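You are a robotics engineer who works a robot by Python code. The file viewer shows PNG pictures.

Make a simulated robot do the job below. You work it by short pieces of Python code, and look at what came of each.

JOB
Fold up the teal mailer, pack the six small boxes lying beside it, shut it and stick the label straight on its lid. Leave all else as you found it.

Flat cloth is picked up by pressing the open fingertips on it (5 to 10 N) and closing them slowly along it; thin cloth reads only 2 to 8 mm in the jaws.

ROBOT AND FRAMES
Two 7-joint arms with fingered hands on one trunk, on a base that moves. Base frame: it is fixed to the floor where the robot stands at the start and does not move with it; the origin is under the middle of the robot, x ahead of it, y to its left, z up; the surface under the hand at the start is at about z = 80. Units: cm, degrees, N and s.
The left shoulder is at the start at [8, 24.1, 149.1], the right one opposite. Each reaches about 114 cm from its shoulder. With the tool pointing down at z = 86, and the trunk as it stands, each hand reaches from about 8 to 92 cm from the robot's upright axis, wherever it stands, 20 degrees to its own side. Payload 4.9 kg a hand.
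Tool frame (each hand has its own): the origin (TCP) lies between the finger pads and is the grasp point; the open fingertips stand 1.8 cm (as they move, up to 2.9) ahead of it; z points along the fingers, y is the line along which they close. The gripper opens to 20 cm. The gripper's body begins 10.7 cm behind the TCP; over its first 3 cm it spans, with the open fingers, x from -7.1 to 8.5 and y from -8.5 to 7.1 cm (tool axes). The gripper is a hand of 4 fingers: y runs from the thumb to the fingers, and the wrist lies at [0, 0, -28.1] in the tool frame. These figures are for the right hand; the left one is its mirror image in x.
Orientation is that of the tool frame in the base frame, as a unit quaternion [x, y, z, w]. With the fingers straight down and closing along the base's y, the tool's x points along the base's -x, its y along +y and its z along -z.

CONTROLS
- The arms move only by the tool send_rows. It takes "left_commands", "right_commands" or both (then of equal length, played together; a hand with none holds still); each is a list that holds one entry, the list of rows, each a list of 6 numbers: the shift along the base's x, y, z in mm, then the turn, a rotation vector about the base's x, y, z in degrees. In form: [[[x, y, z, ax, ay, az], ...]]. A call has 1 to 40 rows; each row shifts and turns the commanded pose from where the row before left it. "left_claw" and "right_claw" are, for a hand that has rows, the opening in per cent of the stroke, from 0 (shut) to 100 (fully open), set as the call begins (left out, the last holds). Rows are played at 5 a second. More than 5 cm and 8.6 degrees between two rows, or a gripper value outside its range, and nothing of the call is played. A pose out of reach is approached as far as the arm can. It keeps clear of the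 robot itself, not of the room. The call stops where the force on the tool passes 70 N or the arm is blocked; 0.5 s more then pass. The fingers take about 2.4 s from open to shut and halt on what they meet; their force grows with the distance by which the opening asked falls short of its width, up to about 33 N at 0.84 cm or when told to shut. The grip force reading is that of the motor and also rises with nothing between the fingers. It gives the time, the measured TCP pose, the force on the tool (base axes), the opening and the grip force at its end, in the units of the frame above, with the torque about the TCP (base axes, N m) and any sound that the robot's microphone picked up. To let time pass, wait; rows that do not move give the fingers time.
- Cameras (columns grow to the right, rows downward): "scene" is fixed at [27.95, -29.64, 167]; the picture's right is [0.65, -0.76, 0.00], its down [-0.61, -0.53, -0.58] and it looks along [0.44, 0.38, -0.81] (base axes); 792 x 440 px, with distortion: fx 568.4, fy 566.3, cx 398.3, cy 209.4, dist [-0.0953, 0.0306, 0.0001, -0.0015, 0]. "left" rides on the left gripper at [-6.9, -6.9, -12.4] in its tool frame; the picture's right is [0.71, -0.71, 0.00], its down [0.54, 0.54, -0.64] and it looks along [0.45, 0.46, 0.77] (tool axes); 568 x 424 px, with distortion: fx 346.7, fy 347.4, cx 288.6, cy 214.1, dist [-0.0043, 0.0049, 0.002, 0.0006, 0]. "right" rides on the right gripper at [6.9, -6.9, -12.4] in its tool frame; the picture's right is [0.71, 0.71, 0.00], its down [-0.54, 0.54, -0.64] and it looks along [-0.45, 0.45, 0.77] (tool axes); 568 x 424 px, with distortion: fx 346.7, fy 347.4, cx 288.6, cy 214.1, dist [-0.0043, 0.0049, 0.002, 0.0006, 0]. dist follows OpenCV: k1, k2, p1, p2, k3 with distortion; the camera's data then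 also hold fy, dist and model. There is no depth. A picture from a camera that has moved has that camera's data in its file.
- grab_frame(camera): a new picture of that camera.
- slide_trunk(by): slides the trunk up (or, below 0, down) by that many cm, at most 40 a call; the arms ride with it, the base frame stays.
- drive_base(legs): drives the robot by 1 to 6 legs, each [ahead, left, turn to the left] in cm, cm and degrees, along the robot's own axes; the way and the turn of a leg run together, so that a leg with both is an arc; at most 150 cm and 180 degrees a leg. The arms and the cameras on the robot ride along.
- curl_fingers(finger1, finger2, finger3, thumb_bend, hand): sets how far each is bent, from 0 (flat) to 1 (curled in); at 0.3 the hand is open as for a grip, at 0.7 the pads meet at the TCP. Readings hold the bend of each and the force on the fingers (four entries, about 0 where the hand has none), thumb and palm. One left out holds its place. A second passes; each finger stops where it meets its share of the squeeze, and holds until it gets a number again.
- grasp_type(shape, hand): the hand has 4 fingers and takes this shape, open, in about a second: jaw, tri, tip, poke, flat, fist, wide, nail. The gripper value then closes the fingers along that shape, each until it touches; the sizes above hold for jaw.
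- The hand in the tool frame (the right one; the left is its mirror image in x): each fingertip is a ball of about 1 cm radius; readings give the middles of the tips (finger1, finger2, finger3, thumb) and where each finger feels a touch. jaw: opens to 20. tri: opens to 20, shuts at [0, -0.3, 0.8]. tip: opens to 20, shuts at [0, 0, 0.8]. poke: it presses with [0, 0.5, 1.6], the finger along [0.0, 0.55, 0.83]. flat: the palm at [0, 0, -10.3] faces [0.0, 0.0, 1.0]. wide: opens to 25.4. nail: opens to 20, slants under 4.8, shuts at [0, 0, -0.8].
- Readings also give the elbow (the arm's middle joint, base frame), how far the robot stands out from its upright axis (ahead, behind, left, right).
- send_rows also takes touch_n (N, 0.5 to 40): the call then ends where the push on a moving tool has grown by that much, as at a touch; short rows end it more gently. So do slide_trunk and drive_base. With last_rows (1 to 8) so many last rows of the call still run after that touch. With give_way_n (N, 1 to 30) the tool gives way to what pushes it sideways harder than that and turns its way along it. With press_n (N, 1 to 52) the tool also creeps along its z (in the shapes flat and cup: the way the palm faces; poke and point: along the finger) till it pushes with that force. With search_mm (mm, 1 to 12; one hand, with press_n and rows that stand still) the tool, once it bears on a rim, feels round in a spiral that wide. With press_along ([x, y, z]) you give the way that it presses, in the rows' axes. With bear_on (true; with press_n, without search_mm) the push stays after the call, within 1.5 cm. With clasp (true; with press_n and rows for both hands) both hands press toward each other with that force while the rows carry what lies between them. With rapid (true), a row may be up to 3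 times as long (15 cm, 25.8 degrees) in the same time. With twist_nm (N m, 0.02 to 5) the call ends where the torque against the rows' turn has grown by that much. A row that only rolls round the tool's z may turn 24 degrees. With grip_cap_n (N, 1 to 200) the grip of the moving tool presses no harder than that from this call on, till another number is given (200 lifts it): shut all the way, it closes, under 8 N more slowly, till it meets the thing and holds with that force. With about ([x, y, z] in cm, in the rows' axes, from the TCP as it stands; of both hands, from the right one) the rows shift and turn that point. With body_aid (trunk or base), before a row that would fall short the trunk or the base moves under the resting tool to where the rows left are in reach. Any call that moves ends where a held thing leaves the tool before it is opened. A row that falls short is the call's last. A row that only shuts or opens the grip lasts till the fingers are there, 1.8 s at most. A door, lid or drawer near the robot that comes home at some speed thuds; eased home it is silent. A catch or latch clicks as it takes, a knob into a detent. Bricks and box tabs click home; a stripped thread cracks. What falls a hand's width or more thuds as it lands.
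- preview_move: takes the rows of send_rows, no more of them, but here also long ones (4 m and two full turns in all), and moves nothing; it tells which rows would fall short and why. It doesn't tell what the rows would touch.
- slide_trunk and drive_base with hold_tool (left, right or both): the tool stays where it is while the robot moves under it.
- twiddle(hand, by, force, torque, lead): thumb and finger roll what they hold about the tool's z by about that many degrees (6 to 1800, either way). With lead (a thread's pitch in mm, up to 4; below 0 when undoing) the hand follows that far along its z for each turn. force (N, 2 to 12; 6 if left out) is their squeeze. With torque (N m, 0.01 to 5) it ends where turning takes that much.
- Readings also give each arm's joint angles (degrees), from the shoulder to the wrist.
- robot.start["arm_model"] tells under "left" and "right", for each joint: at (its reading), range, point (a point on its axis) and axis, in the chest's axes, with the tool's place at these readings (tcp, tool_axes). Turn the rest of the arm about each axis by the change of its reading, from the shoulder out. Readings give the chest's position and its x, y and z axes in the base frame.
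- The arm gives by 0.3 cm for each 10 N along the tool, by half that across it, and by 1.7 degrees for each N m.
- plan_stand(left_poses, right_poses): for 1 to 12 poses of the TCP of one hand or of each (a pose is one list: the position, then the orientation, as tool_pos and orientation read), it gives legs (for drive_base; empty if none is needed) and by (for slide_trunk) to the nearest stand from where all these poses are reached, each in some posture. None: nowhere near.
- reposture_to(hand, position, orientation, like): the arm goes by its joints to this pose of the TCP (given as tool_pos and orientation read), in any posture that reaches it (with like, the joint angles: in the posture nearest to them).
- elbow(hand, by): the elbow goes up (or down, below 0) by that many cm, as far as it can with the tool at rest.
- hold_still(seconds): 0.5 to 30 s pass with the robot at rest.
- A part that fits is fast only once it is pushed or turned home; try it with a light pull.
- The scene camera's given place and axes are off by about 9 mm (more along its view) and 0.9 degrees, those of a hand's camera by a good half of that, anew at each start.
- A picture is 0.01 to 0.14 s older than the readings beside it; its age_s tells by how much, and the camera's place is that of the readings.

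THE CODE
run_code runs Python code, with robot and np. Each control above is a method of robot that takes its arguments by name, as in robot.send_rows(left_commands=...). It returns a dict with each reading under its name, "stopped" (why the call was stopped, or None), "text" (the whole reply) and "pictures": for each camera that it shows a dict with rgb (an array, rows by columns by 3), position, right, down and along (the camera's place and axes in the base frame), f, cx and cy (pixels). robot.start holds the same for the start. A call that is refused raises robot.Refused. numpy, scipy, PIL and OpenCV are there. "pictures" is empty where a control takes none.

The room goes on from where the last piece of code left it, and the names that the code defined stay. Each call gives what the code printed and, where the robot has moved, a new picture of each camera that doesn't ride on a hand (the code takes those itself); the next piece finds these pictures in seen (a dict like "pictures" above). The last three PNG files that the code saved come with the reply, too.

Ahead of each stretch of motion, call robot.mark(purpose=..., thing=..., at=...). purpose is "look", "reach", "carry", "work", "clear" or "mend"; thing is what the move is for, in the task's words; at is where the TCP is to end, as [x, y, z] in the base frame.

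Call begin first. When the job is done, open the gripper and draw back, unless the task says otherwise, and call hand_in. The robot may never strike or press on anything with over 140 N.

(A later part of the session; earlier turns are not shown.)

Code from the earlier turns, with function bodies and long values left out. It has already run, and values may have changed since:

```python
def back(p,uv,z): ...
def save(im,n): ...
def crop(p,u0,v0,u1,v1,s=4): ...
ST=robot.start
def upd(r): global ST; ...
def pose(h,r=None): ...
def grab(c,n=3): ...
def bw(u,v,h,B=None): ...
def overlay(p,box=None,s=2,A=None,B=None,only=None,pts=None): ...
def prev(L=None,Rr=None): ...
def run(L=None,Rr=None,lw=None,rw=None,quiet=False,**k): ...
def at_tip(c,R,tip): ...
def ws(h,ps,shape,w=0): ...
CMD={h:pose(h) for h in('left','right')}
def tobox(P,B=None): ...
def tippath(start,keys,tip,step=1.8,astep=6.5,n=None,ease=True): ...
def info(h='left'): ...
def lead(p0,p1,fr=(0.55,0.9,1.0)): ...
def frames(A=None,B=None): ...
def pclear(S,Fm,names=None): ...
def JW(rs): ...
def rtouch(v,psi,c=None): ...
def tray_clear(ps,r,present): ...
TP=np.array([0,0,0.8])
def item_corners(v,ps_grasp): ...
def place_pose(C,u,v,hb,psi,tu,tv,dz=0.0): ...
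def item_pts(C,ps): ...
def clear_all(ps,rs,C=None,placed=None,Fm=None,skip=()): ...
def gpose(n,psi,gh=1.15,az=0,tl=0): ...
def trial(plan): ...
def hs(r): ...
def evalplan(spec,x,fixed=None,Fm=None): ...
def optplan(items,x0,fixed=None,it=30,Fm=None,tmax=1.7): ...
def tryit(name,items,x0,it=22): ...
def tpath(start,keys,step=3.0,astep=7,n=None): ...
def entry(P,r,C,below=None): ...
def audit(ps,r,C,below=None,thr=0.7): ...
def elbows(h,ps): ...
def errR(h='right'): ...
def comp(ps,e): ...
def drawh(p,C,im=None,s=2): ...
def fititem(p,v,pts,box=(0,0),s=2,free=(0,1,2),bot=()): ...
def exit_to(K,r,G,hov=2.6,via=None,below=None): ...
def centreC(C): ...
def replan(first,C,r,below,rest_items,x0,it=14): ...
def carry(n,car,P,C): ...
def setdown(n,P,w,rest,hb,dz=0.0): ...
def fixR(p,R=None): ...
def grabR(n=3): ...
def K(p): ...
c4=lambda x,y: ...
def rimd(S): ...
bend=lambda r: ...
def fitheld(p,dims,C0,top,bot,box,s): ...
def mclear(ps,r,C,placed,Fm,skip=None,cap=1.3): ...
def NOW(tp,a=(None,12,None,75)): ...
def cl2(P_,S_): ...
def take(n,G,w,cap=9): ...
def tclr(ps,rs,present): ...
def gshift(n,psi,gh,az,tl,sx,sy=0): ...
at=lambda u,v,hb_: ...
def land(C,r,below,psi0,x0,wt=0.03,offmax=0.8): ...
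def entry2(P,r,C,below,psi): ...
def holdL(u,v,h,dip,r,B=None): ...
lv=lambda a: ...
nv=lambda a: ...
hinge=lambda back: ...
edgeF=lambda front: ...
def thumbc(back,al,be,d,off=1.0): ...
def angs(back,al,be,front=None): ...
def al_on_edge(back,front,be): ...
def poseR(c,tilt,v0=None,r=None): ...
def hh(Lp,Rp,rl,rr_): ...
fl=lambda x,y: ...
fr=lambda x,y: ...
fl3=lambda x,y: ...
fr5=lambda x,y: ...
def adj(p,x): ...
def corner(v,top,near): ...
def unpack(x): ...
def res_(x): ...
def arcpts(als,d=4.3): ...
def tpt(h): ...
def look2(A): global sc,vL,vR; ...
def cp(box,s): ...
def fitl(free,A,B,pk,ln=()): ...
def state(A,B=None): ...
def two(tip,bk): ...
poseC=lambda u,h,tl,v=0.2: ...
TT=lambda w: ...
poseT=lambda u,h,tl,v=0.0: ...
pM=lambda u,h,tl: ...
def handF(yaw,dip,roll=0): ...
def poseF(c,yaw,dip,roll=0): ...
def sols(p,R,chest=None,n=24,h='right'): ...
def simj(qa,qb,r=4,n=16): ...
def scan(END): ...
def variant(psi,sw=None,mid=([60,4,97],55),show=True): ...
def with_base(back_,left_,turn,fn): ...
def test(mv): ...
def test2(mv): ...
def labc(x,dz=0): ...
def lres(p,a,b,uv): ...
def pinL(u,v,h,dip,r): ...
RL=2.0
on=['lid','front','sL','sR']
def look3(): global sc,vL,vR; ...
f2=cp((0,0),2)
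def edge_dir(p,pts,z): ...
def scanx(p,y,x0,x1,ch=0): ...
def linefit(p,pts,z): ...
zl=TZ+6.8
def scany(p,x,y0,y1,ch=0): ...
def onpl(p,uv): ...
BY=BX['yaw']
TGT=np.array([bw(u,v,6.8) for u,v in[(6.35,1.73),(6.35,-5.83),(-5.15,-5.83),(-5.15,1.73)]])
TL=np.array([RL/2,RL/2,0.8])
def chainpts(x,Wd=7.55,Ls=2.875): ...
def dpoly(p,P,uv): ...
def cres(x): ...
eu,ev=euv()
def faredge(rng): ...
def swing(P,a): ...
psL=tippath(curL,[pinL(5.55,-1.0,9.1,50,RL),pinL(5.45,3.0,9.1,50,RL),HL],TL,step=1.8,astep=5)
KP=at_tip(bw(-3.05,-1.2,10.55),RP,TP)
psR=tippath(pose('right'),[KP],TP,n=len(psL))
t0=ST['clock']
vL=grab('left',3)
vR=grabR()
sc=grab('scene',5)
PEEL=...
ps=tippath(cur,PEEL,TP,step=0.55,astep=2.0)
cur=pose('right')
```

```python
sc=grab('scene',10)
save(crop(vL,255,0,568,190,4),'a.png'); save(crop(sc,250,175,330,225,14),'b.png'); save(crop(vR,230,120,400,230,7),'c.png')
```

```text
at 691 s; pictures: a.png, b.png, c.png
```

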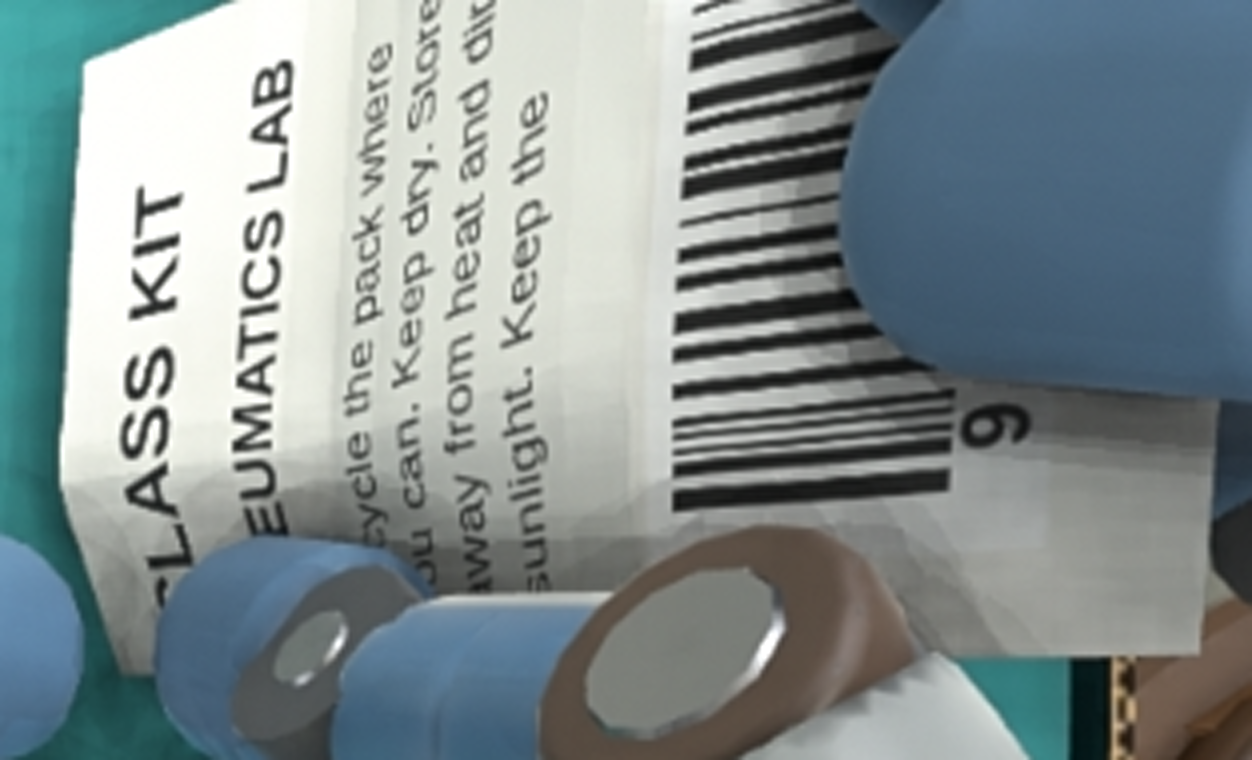

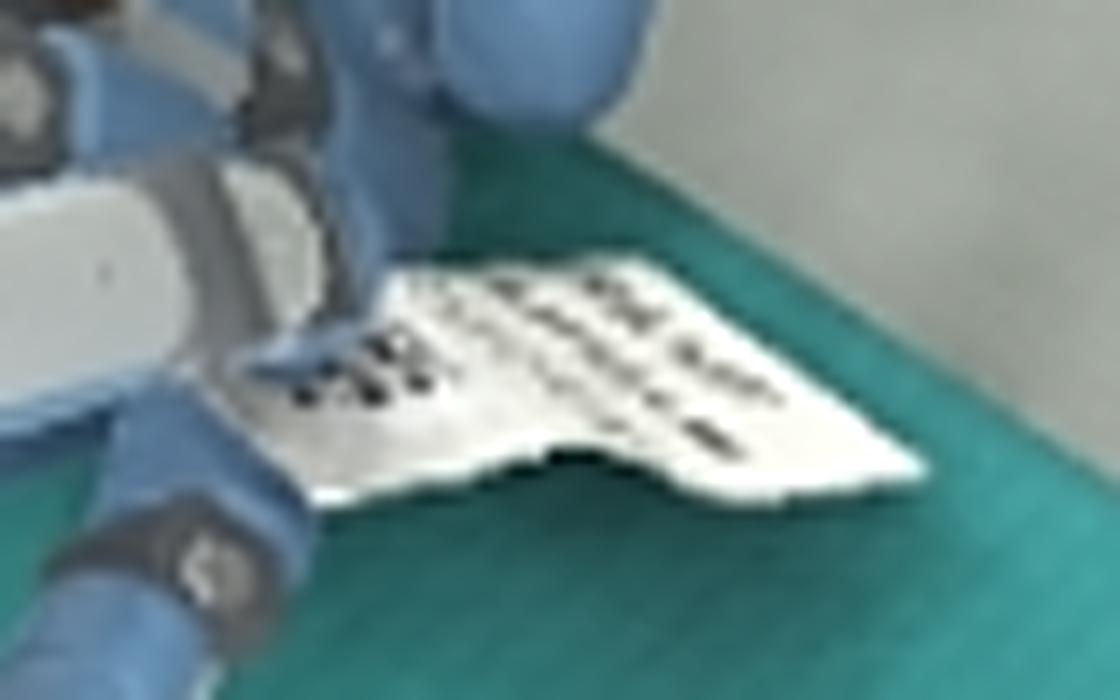

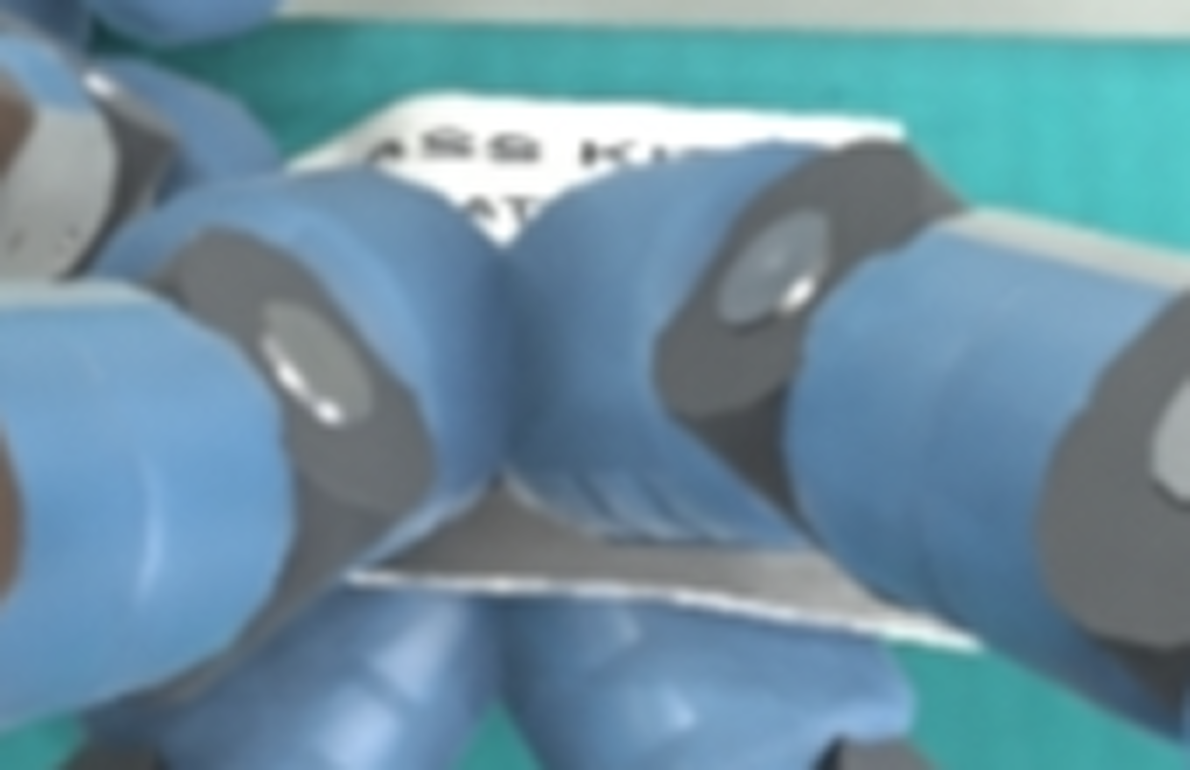

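```python
curL=pose('left'); CMD['left']=curL; cur=pose('right')
kR=[at_tip(bw(-1.5,-1.55,14.4),handF(BY+3.6,32),TP),at_tip(bw(-2.3,-1.9,12.6),handF(BY+6.2,30),TP),at_tip(bw(-2.95,-2.05,10.5),handF(BY+6.9,28.5),TP)]
psR=tippath(cur,kR,TP,step=0.9,astep=2.2); psR=[cur]*2+psR
psL=tippath(curL,[pinL(5.35,5.1,8.7,50,RL),pinL(5.2,5.5,9.8,50,RL),pinL(4.9,4.6,10.6,50,RL)],TL,n=6); psL+=[psL[-1]]*(len(psR)-6)
print(len(psR),min(hh(a,b,RL,1.1)[0] for a,b in zip(psL,psR)))
pv=prev(psL,comp(psR,errR()))
robot.mark(purpose='mend',thing='label (lay it down square)',at=[round(float(x),1) for x in kR[-1][0]])
r=run(psL,comp(psR,errR()),quiet=True); info('right'); info('left')
cur=pose('right'); print(tobox(cur[0]+cur[1].apply(TP)))
look3()
```

```text
10 2.2
every row is in reach
left fingertips at the last pose, as now bent (base frame): [[62.5, 26.3, 91.9], [62.5, 28.4, 90.0], [59.6, 28.3, 90.1], [59.7, 26.1, 91.9]]
right fingertips at the last pose, as now bent (base frame): [[54.2, 20.3, 91.1], [53.5, 20.2, 89.7], [53.1, 21.8, 89.8], [53.9, 21.9, 91.2]]
693.5 stop None w 0.25 F [0.3, 0.5, 0.4] ff [0.1, 3.4, 3.4, 0.0, 5.1, 0.1] tips [[-2.37, -2.95, 11.03], [-3.09, -3.14, 9.73], [-3.4, -1.42, 9.71], [-2.61, -1.47, 11.04]] | other [1.1, -0.4, 0.6] [0.1, 0.1, 0.0, 0.0, 0.0, 0.0]
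693.5 stop None w 1.96 F [1.1, -0.4, 0.6] ff [0.1, 0.1, 0.0, 0.0, 0.0, 0.0] tips [[6.13, 2.41, 11.91], [6.19, 4.59, 10.03], [3.39, 4.57, 9.97], [3.33, 2.4, 11.78]] | other [0.3, 0.5, 0.4] [0.1, 3.4, 3.4, 0.0, 5.1, 0.1]
[-2.94 -2.2  10.46]
at 694 s; pictures: scene, a.png, b.png, c.png
```

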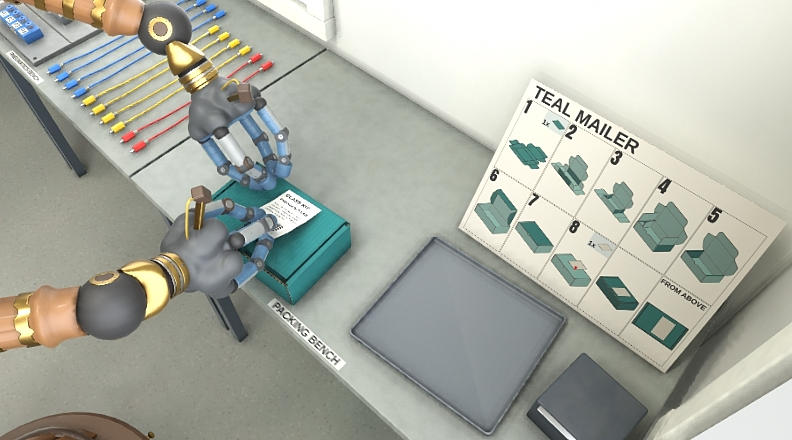

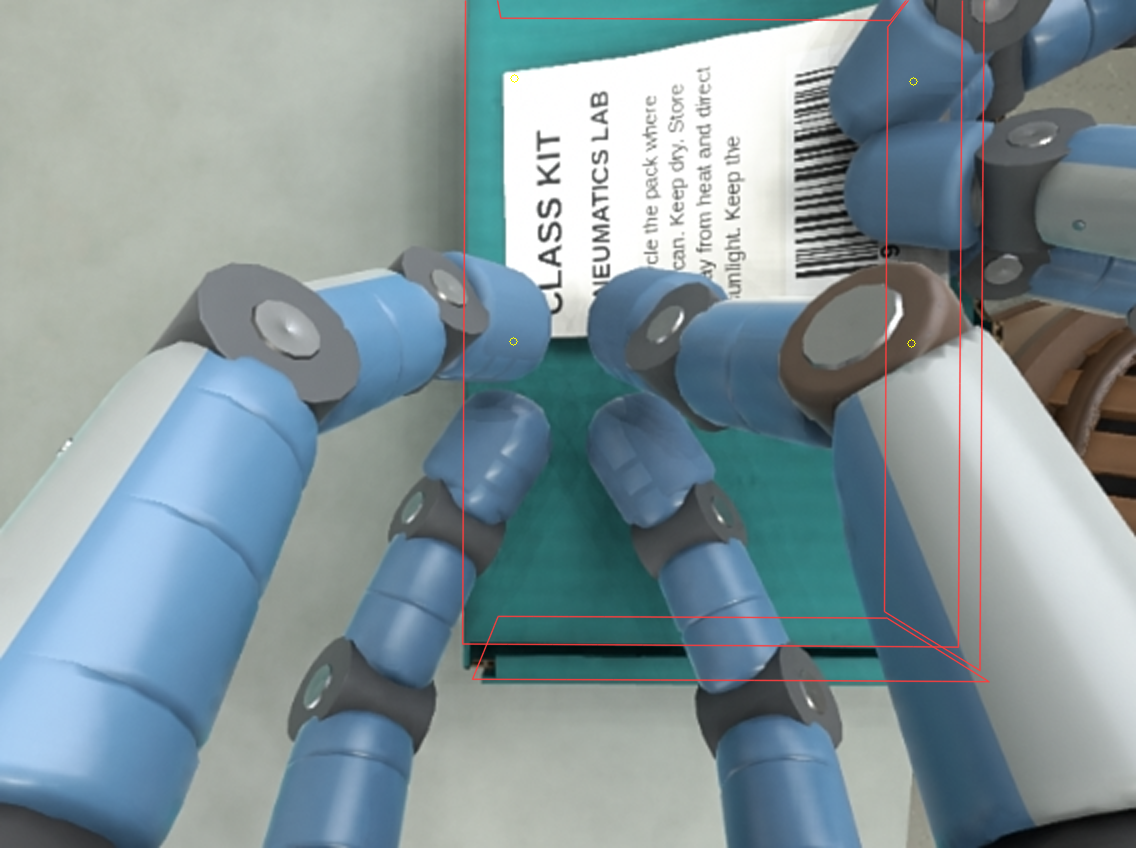

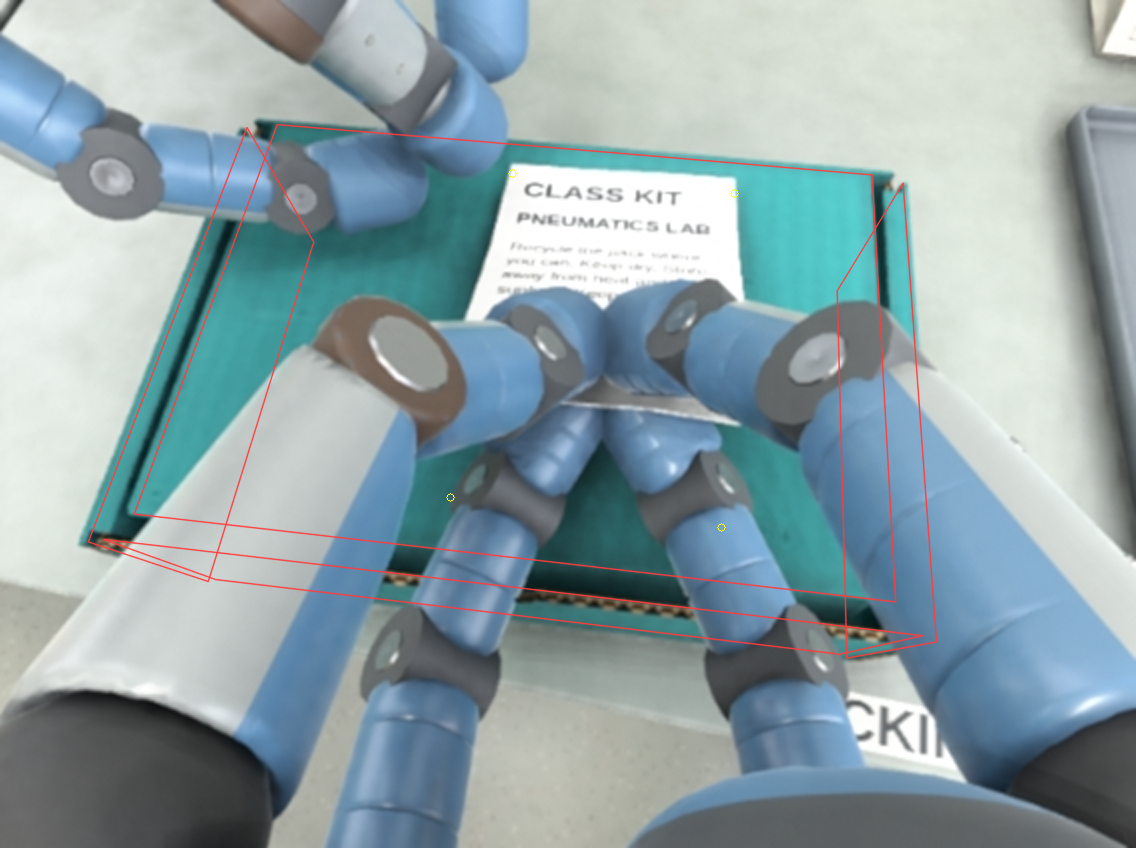

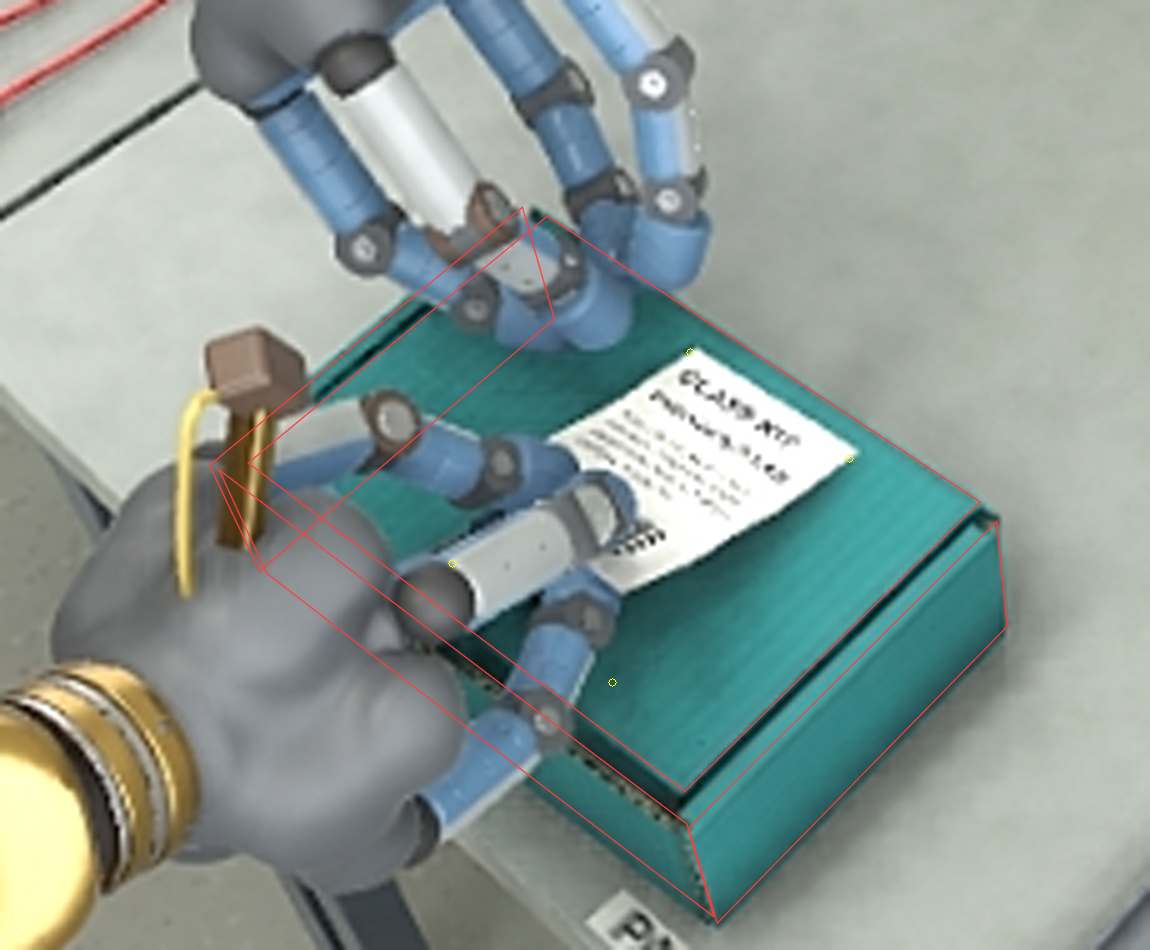

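```python
print('label far L',linefit(vL,[scanx(vL,y,246,259) for y in range(42,126,5)],zl),'lid',linefit(vL,[scanx(vL,y,226,240) for y in list(range(4,120,6))+list(range(290,320,5))],zl))
print('label far R',linefit(vR,[scany(vR,x,int(82+(x-257)*.06)-4,int(82+(x-257)*.06)+5) for x in range(262,364,6)],zl),'lid',linefit(vR,[scany(vR,x,int(70+(x-255)*.084)-5,int(70+(x-255)*.084)+3) for x in range(262,430,8)],zl))
print(tobox(back(vL,np.array([f2(504,72),f2(570,337)]),zl)).round(2))
for u_ in (4.7,4.9):
  for v_ in (0.1,-3.4):
    for (uu,hh_,dp) in [(-2.95,10.5,28.5),(-2.3,10.3,30)]:
      K_=at_tip(bw(uu,-2.05,hh_),handF(BY+6.4,dp),TP); S,lab=ws('right',K_,JW([2.8]*4)); d=pclear(S,frames()); k=min(d,key=lambda k:d[k].min())
      print(u_,v_,uu,hh(pinL(u_,v_,7.7,50,RL),K_,RL,2.4),hh(pinL(u_,v_,9,50,RL),K_,RL,1.1),round(d[k].min(),2))
```

```text
label far L (array([ 6.63, -3.35,  6.8 ]), np.float64(1.14), np.float64(0.009)) lid (array([ 7.74, -1.34,  6.8 ]), np.float64(0.44), np.float64(0.067))
label far R (array([ 6.9 , -1.93,  6.8 ]), np.float64(1.92), np.float64(0.019)) lid (array([ 7.86, -4.05,  6.8 ]), np.float64(0.05), np.float64(0.015))
[[ 6.64 -6.01  6.8 ]
 [ 4.7   1.61  6.8 ]]
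4.7 0.1 -2.95 (np.float64(1.9), 'f4.1', 'f4.2') (np.float64(3.1), 'f4.1', 'f1.2') 0.41
4.7 0.1 -2.3 (np.float64(1.5), 'f4.1', 'f4.2') (np.float64(2.5), 'f4.1', 'f1.2') 0.29
4.7 -3.4 -2.95 (np.float64(1.1), 'f4.0', 'f1.1') (np.float64(2.1), 'f3.1', 'f4.2') 0.41
4.7 -3.4 -2.3 (np.float64(0.5), 'f4.0', 'f1.1') (np.float64(1.5), 'f3.1', 'f4.2') 0.29
4.9 0.1 -2.95 (np.float64(2.1), 'f4.1', 'f4.2') (np.float64(3.2), 'f4.1', 'f1.2') 0.41
4.9 0.1 -2.3 (np.float64(1.6), 'f4.1', 'f4.2') (np.float64(2.7), 'f4.1', 'f1.2') 0.29
4.9 -3.4 -2.95 (np.float64(1.3), 'f4.0', 'f1.1') (np.float64(2.3), 'f3.1', 'f4.2') 0.41
4.9 -3.4 -2.3 (np.float64(0.7), 'f4.0', 'f1.1') (np.float64(1.7), 'f3.1', 'f4.2') 0.29
at 694 s; pictures: none, as the robot has not moved
```

```python
piv=bw(6.6,-2.2,6.8); tgt=swing(CMD['right'],-1.0); tgt=(tgt[0]+ev*0.12,tgt[1])
D1=pinL(4.75,0.1,8.45,50,RL); curL=pose('left')
psL=tippath(curL,[pinL(4.8,1.6,10.4,50,RL),pinL(4.75,0.3,9.7,50,RL)],TL,step=1.3,astep=5)
psR=lead(CMD['right'],tgt,(0.4,0.8,1.0)); psR+=[psR[-1]]*(len(psL)-3)
robot.mark(purpose='work',thing='label (press its far end on the lid)',at=[round(float(x),1) for x in D1[0]])
r=run(comp(psL,errR('left')),psR,quiet=True); info('left'); info('right')
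vL=grab('left',3)
save(overlay(vL,None,2,only=on,pts=TGT),'a.png')
```

```text
695.0 stop None w 1.96 F [-0.5, 0.2, -0.7] ff [0.0, 0.0, 0.0, 0.1, 0.0, 0.0] tips [[6.25, -1.82, 11.73], [6.3, 0.34, 9.83], [3.5, 0.32, 9.78], [3.45, -1.84, 11.6]] | other [0.0, -0.2, -0.5] [0.0, 3.4, 3.5, 0.0, 5.3, 0.0]
695.0 stop None w 0.25 F [0.0, -0.2, -0.5] ff [0.0, 3.4, 3.5, 0.0, 5.3, 0.0] tips [[-2.39, -2.65, 10.98], [-3.12, -2.83, 9.68], [-3.42, -1.12, 9.66], [-2.62, -1.17, 10.98]] | other [-0.5, 0.2, -0.7] [0.0, 0.0, 0.0, 0.1, 0.0, 0.0]
at 695 s; pictures: scene, a.png
```

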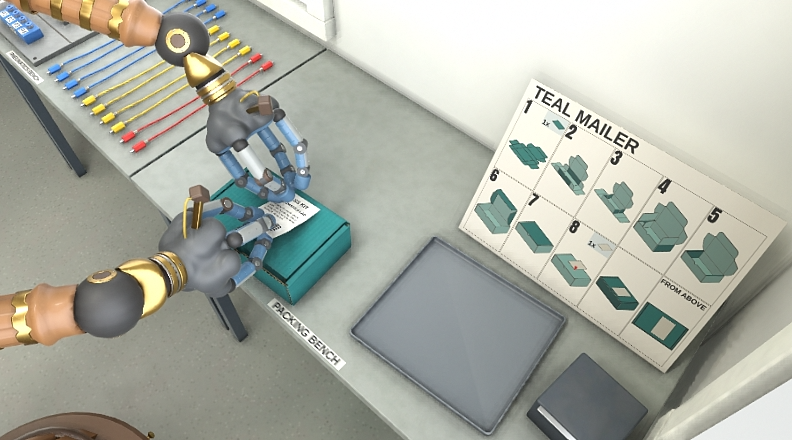

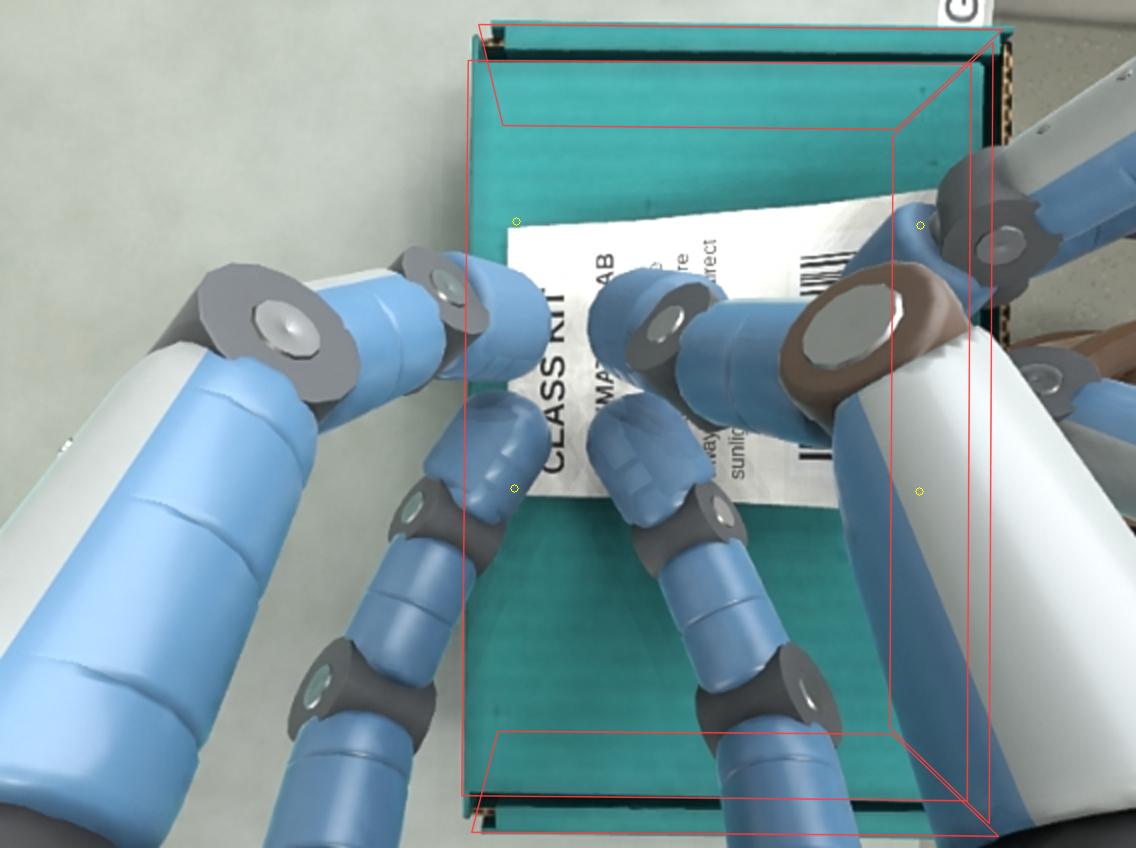

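```python
print('label far L',linefit(vL,[scanx(vL,y,248,260) for y in (117,119,121,123,125,192,193,194)],zl),'lid',linefit(vL,[scanx(vL,y,229,242) for y in list(range(36,120,6))+list(range(292,390,8))],zl))
D1=pinL(4.55,0.15,8.15,50,RL)
psL=lead(pose('left'),D1,(0.4,0.8,1.0))
r=run(comp(psL,errR('left')),None,quiet=True); info('left')
r=upd(robot.send_rows(left_commands=[[[0]*6]*4],press_n=13,press_along=[0,0,-1],bear_on=True)); CMD['left']=pose('left'); info('left'); print(tpt('left'))
look3()
```

```text
label far L (array([ 6.59, -3.68,  6.8 ]), np.float64(0.58), np.float64(0.004)) lid (array([ 7.7, -0.6,  6.8]), np.float64(-0.09), np.float64(0.049))
695.8 stop None w 1.96 F [-0.3, 0.6, 0.3] ff [0.1, 0.1, 0.5, 0.0, 0.0, 0.0] tips [[5.84, -2.07, 10.03], [5.89, 0.1, 8.13], [3.09, 0.08, 8.08], [3.04, -2.08, 9.9]] | other [-1.0, 0.0, -0.9] [0.0, 3.4, 3.4, 0.0, 5.3, 0.0]
697.1 stop None w 1.97 F [0.0, 2.4, 11.3] ff [0.1, 4.3, 6.7, 0.0, 0.0, 0.1] tips [[5.98, -2.06, 9.49], [6.01, 0.09, 7.67], [3.31, -0.03, 7.84], [3.17, -2.07, 9.37]] | other [1.3, -0.9, -1.1] [5.6, 3.9, 4.0, 0.1, 0.0, 0.0]
[None, [6.12, 0.11, 6.69], [1.48, 1.91, 7.28], None]
at 697 s; pictures: scene, a.png, b.png, c.png
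```

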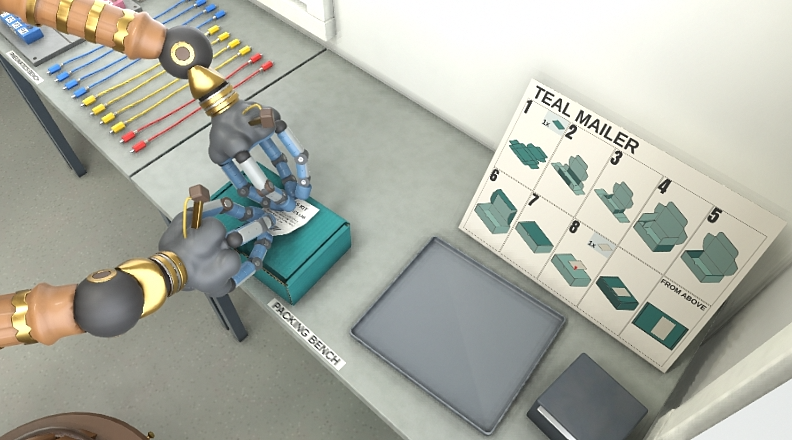

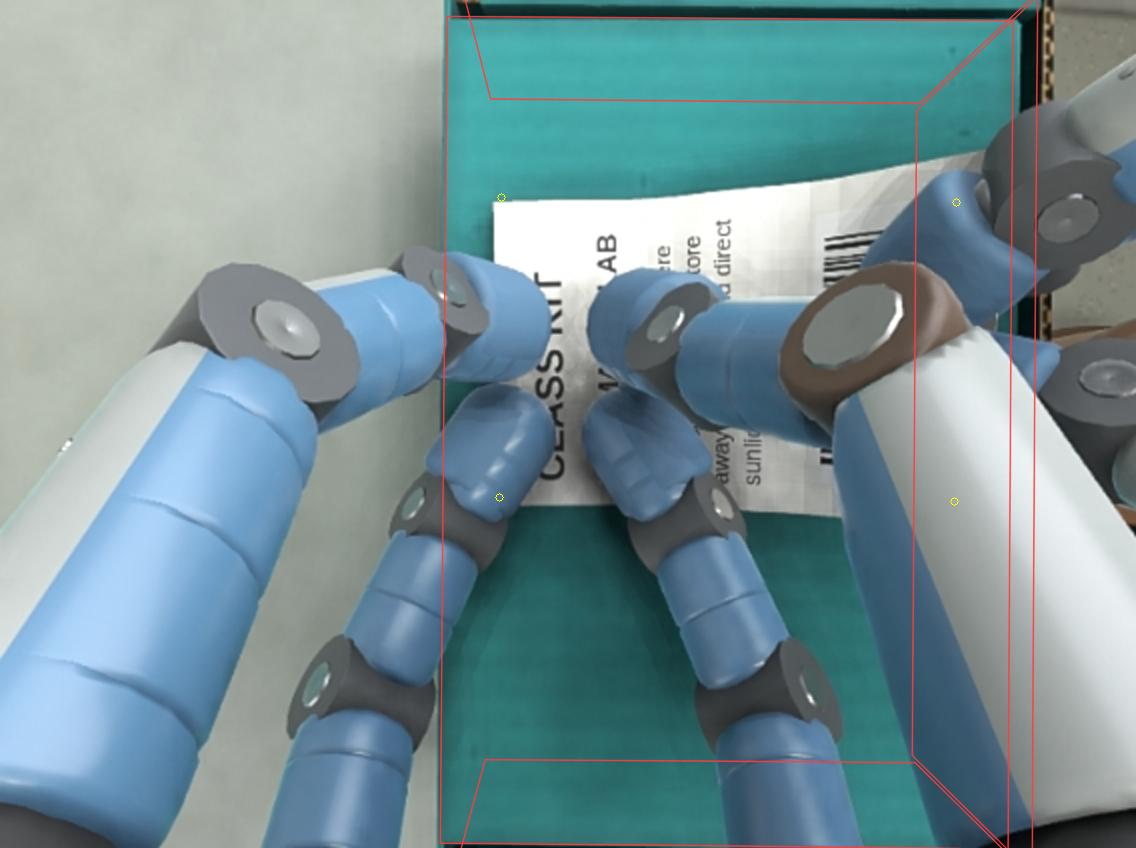

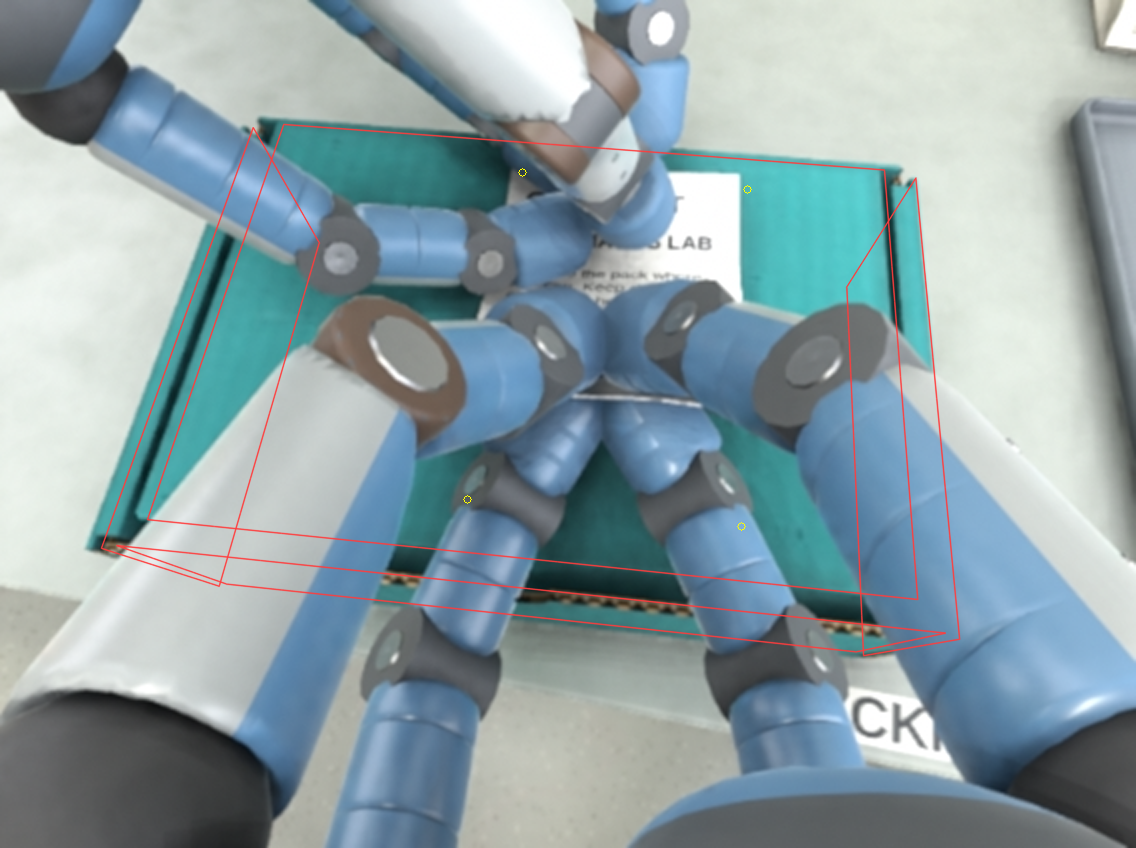

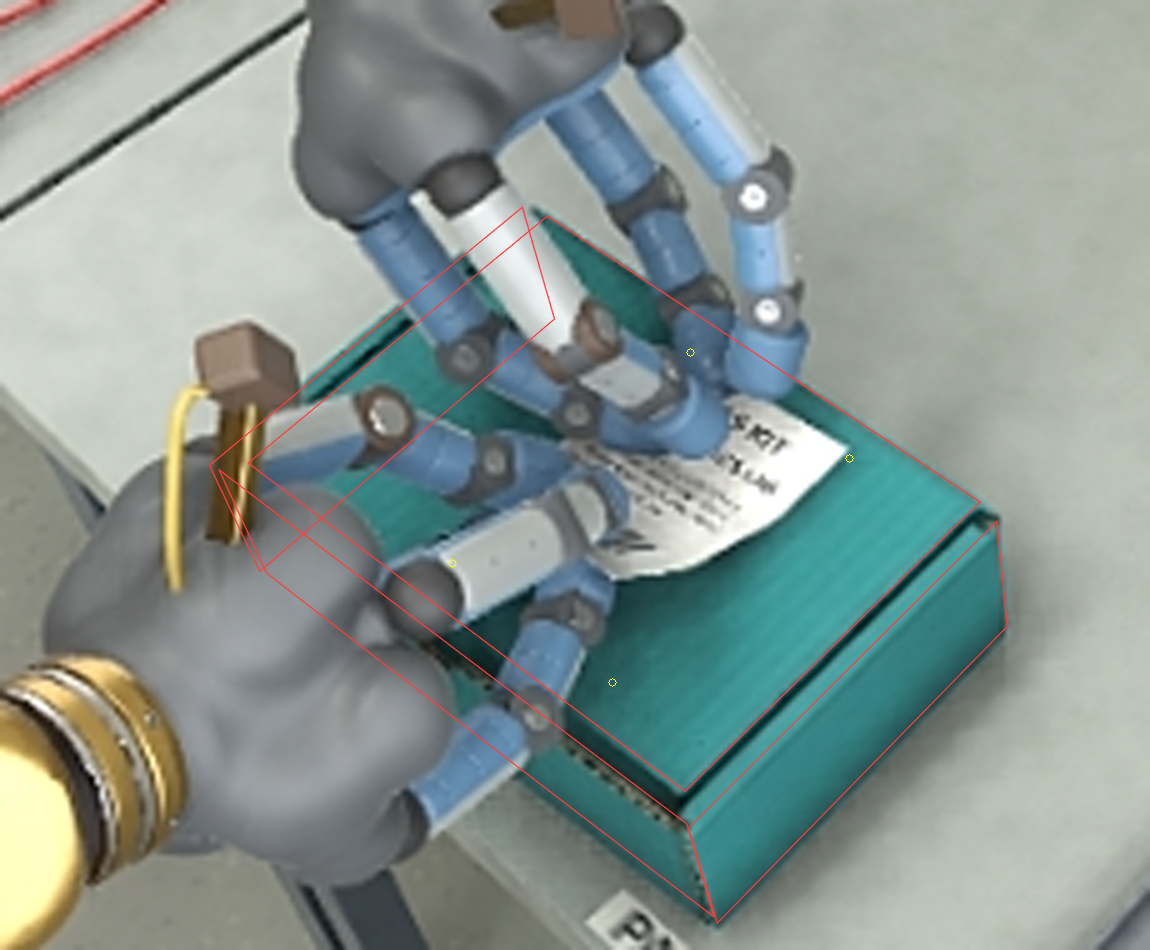

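```python
vL=grab('left',6)
print('far',linefit(vL,[scanx(vL,y,241,254) for y in list(range(104,127,2))+[192]],zl),'left side',linefit(vL,[scany(vL,x,247,259) for x in range(268,304,3)],zl),'right side',linefit(vL,[scany(vL,x,94,106) for x in range(250,315,4)],zl))
print('lid',linefit(vL,[scanx(vL,y,216,228) for y in list(range(14,120,6))+list(range(310,415,8))],zl))
save(crop(vL,230,70,520,280,4),'a.png'); save(crop(vR,235,70,405,230,7),'b.png')
print(ST['left_touch'],ST['left_fingertips'])
```

```text
far (array([ 6.54, -4.69,  6.8 ]), np.float64(2.17), np.float64(0.008)) left side (array([4.57, 1.91, 6.8 ]), np.float64(0.69), np.float64(0.001)) right side (array([ 4.76, -5.78,  6.8 ]), np.float64(1.31), np.float64(0.009))
lid (array([ 7.85, -0.97,  6.8 ]), np.float64(0.14), np.float64(0.059))
[None, [0.35, 2.48, 1.47], [4.35, -0.09, -0.12], None] [[-1.99, -0.07, 0.72], [-0.03, 1.95, 0.73], [1.74, -0.1, 0.69], [0.04, -2.0, 0.83]]
at 697 s; pictures: a.png, b.png
```

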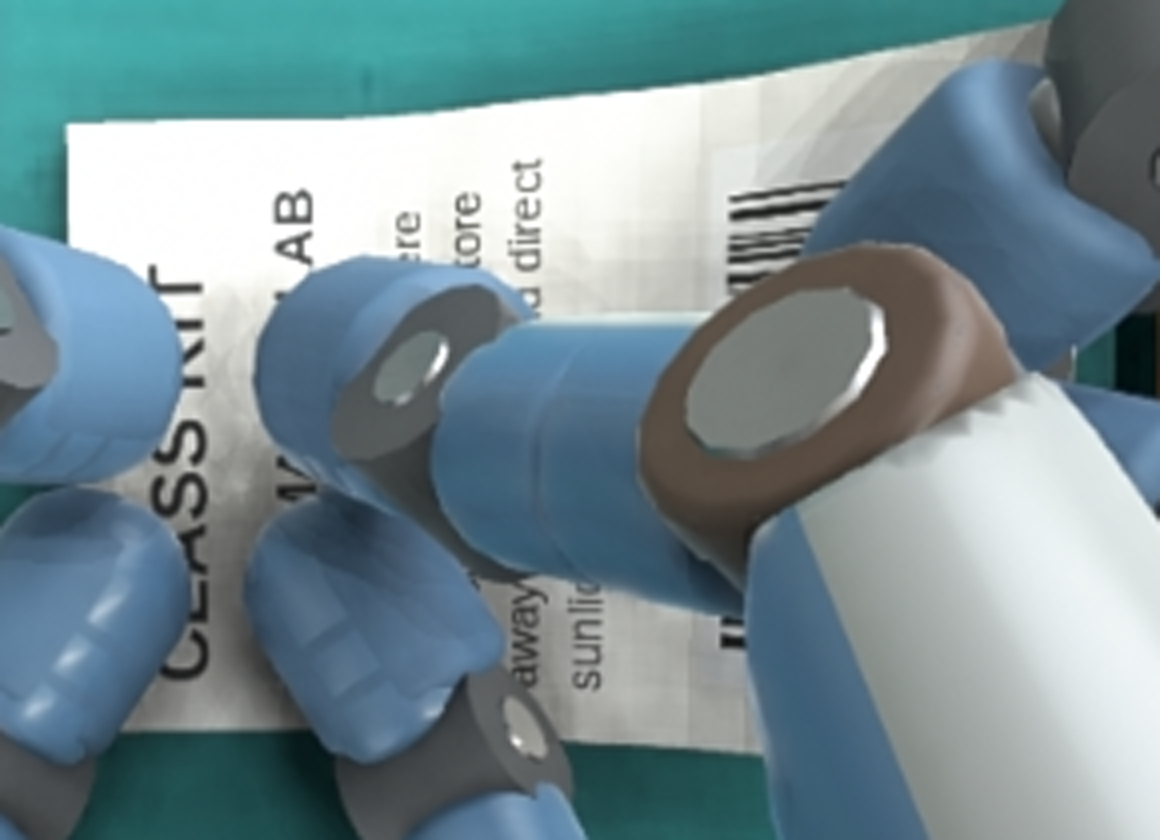

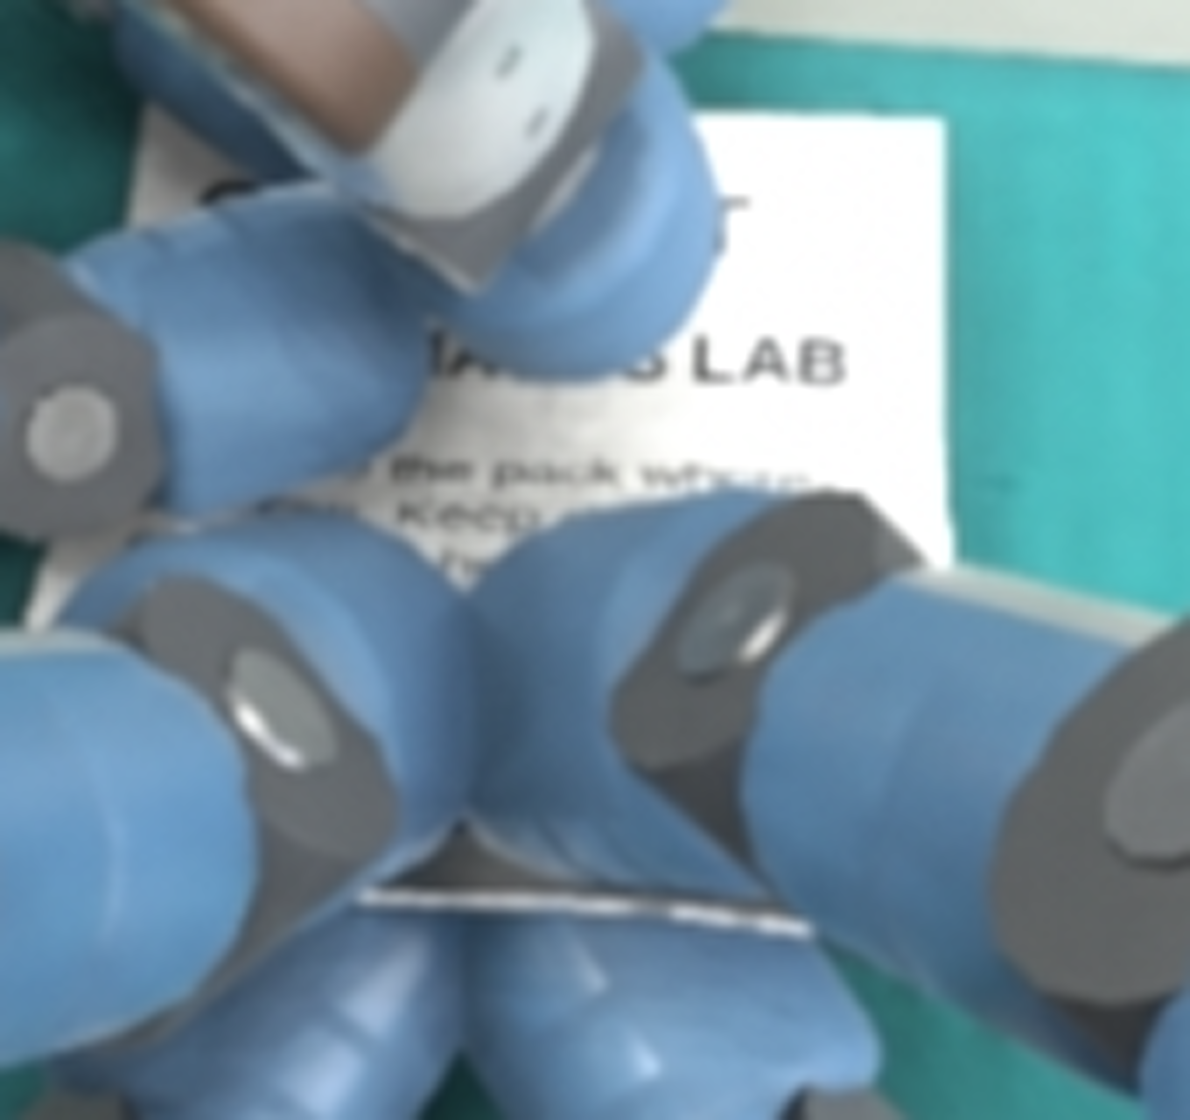

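```python
curL=pose('left'); CMD['left']=curL; cur=pose('right'); print(tobox(cur[0]+cur[1].apply(TP)))
D2=pinL(4.65,-2.9,8.2,50,RL)
psL=tippath(curL,[pinL(4.65,-0.2,8.9,50,RL),pinL(4.7,-1.6,9.3,50,RL),pinL(4.68,-2.75,8.9,50,RL),D2],TL,step=1.0,astep=5)
SL=at_tip(bw(-2.3,-1.95,10.3),handF(BY+5.9,30),TP)
psR=lead(cur,SL,(0.4,0.8,1.0)); psR+=[psR[-1]]*(len(psL)-3)
print(len(psL),[hh(a,b,RL,1.1)[0] for a,b in zip(psL,psR)],hh(pinL(4.65,-2.9,7.6,50,RL),SL,RL,2.2))
robot.mark(purpose='work',thing='label (press its far end on the lid)',at=[round(float(x),1) for x in D2[0]])
r=run(psL,comp(psR,errR()),quiet=True); info('left'); info('right')
r=upd(robot.send_rows(left_commands=[[[0]*6]*4],press_n=15,press_along=[0,0,-1],bear_on=True)); CMD['left']=pose('left'); info('left'); print(tpt('left'))
look3()
```

```text
[-2.93 -1.89 10.41]
7 [np.float64(2.4), np.float64(2.5), np.float64(2.4), np.float64(2.1), np.float64(1.8), np.float64(1.7), np.float64(1.5)] (np.float64(0.6), 'f4.0', 'f1.1')
699.0 stop None w 2.02 F [0.8, 1.4, 3.8] ff [0.1, 1.2, 3.4, 0.0, 0.1, 0.1] tips [[5.94, -5.1, 9.72], [5.97, -3.04, 7.88], [3.29, -3.07, 8.06], [3.14, -5.12, 9.58]] | other [0.6, -1.0, -2.4] [5.6, 4.2, 5.2, 0.1, 0.0, 0.1]
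699.0 stop None w 0.29 F [0.6, -1.0, -2.4] ff [5.6, 4.2, 5.2, 0.1, 0.0, 0.1] tips [[-2.03, -2.65, 10.97], [-2.75, -2.76, 9.46], [-3.09, -1.16, 9.63], [-2.16, -1.2, 11.02]] | other [0.8, 1.4, 3.8] [0.1, 1.2, 3.4, 0.0, 0.1, 0.1]
700.3 stop None w 1.9 F [-0.3, 0.8, 15.1] ff [0.1, 3.8, 10.5, 0.0, 0.0, 0.0] tips [[6.04, -5.05, 9.63], [6.02, -3.12, 7.86], [3.33, -3.04, 7.81], [3.24, -5.08, 9.5]] | other [0.4, -0.5, -4.4] [5.4, 6.2, 5.4, 0.0, 5.9, 0.0]
[None, [5.96, -2.76, 6.86], [1.55, -0.9, 7.28], None]
at 700 s; pictures: scene, a.png, b.png, c.png
```

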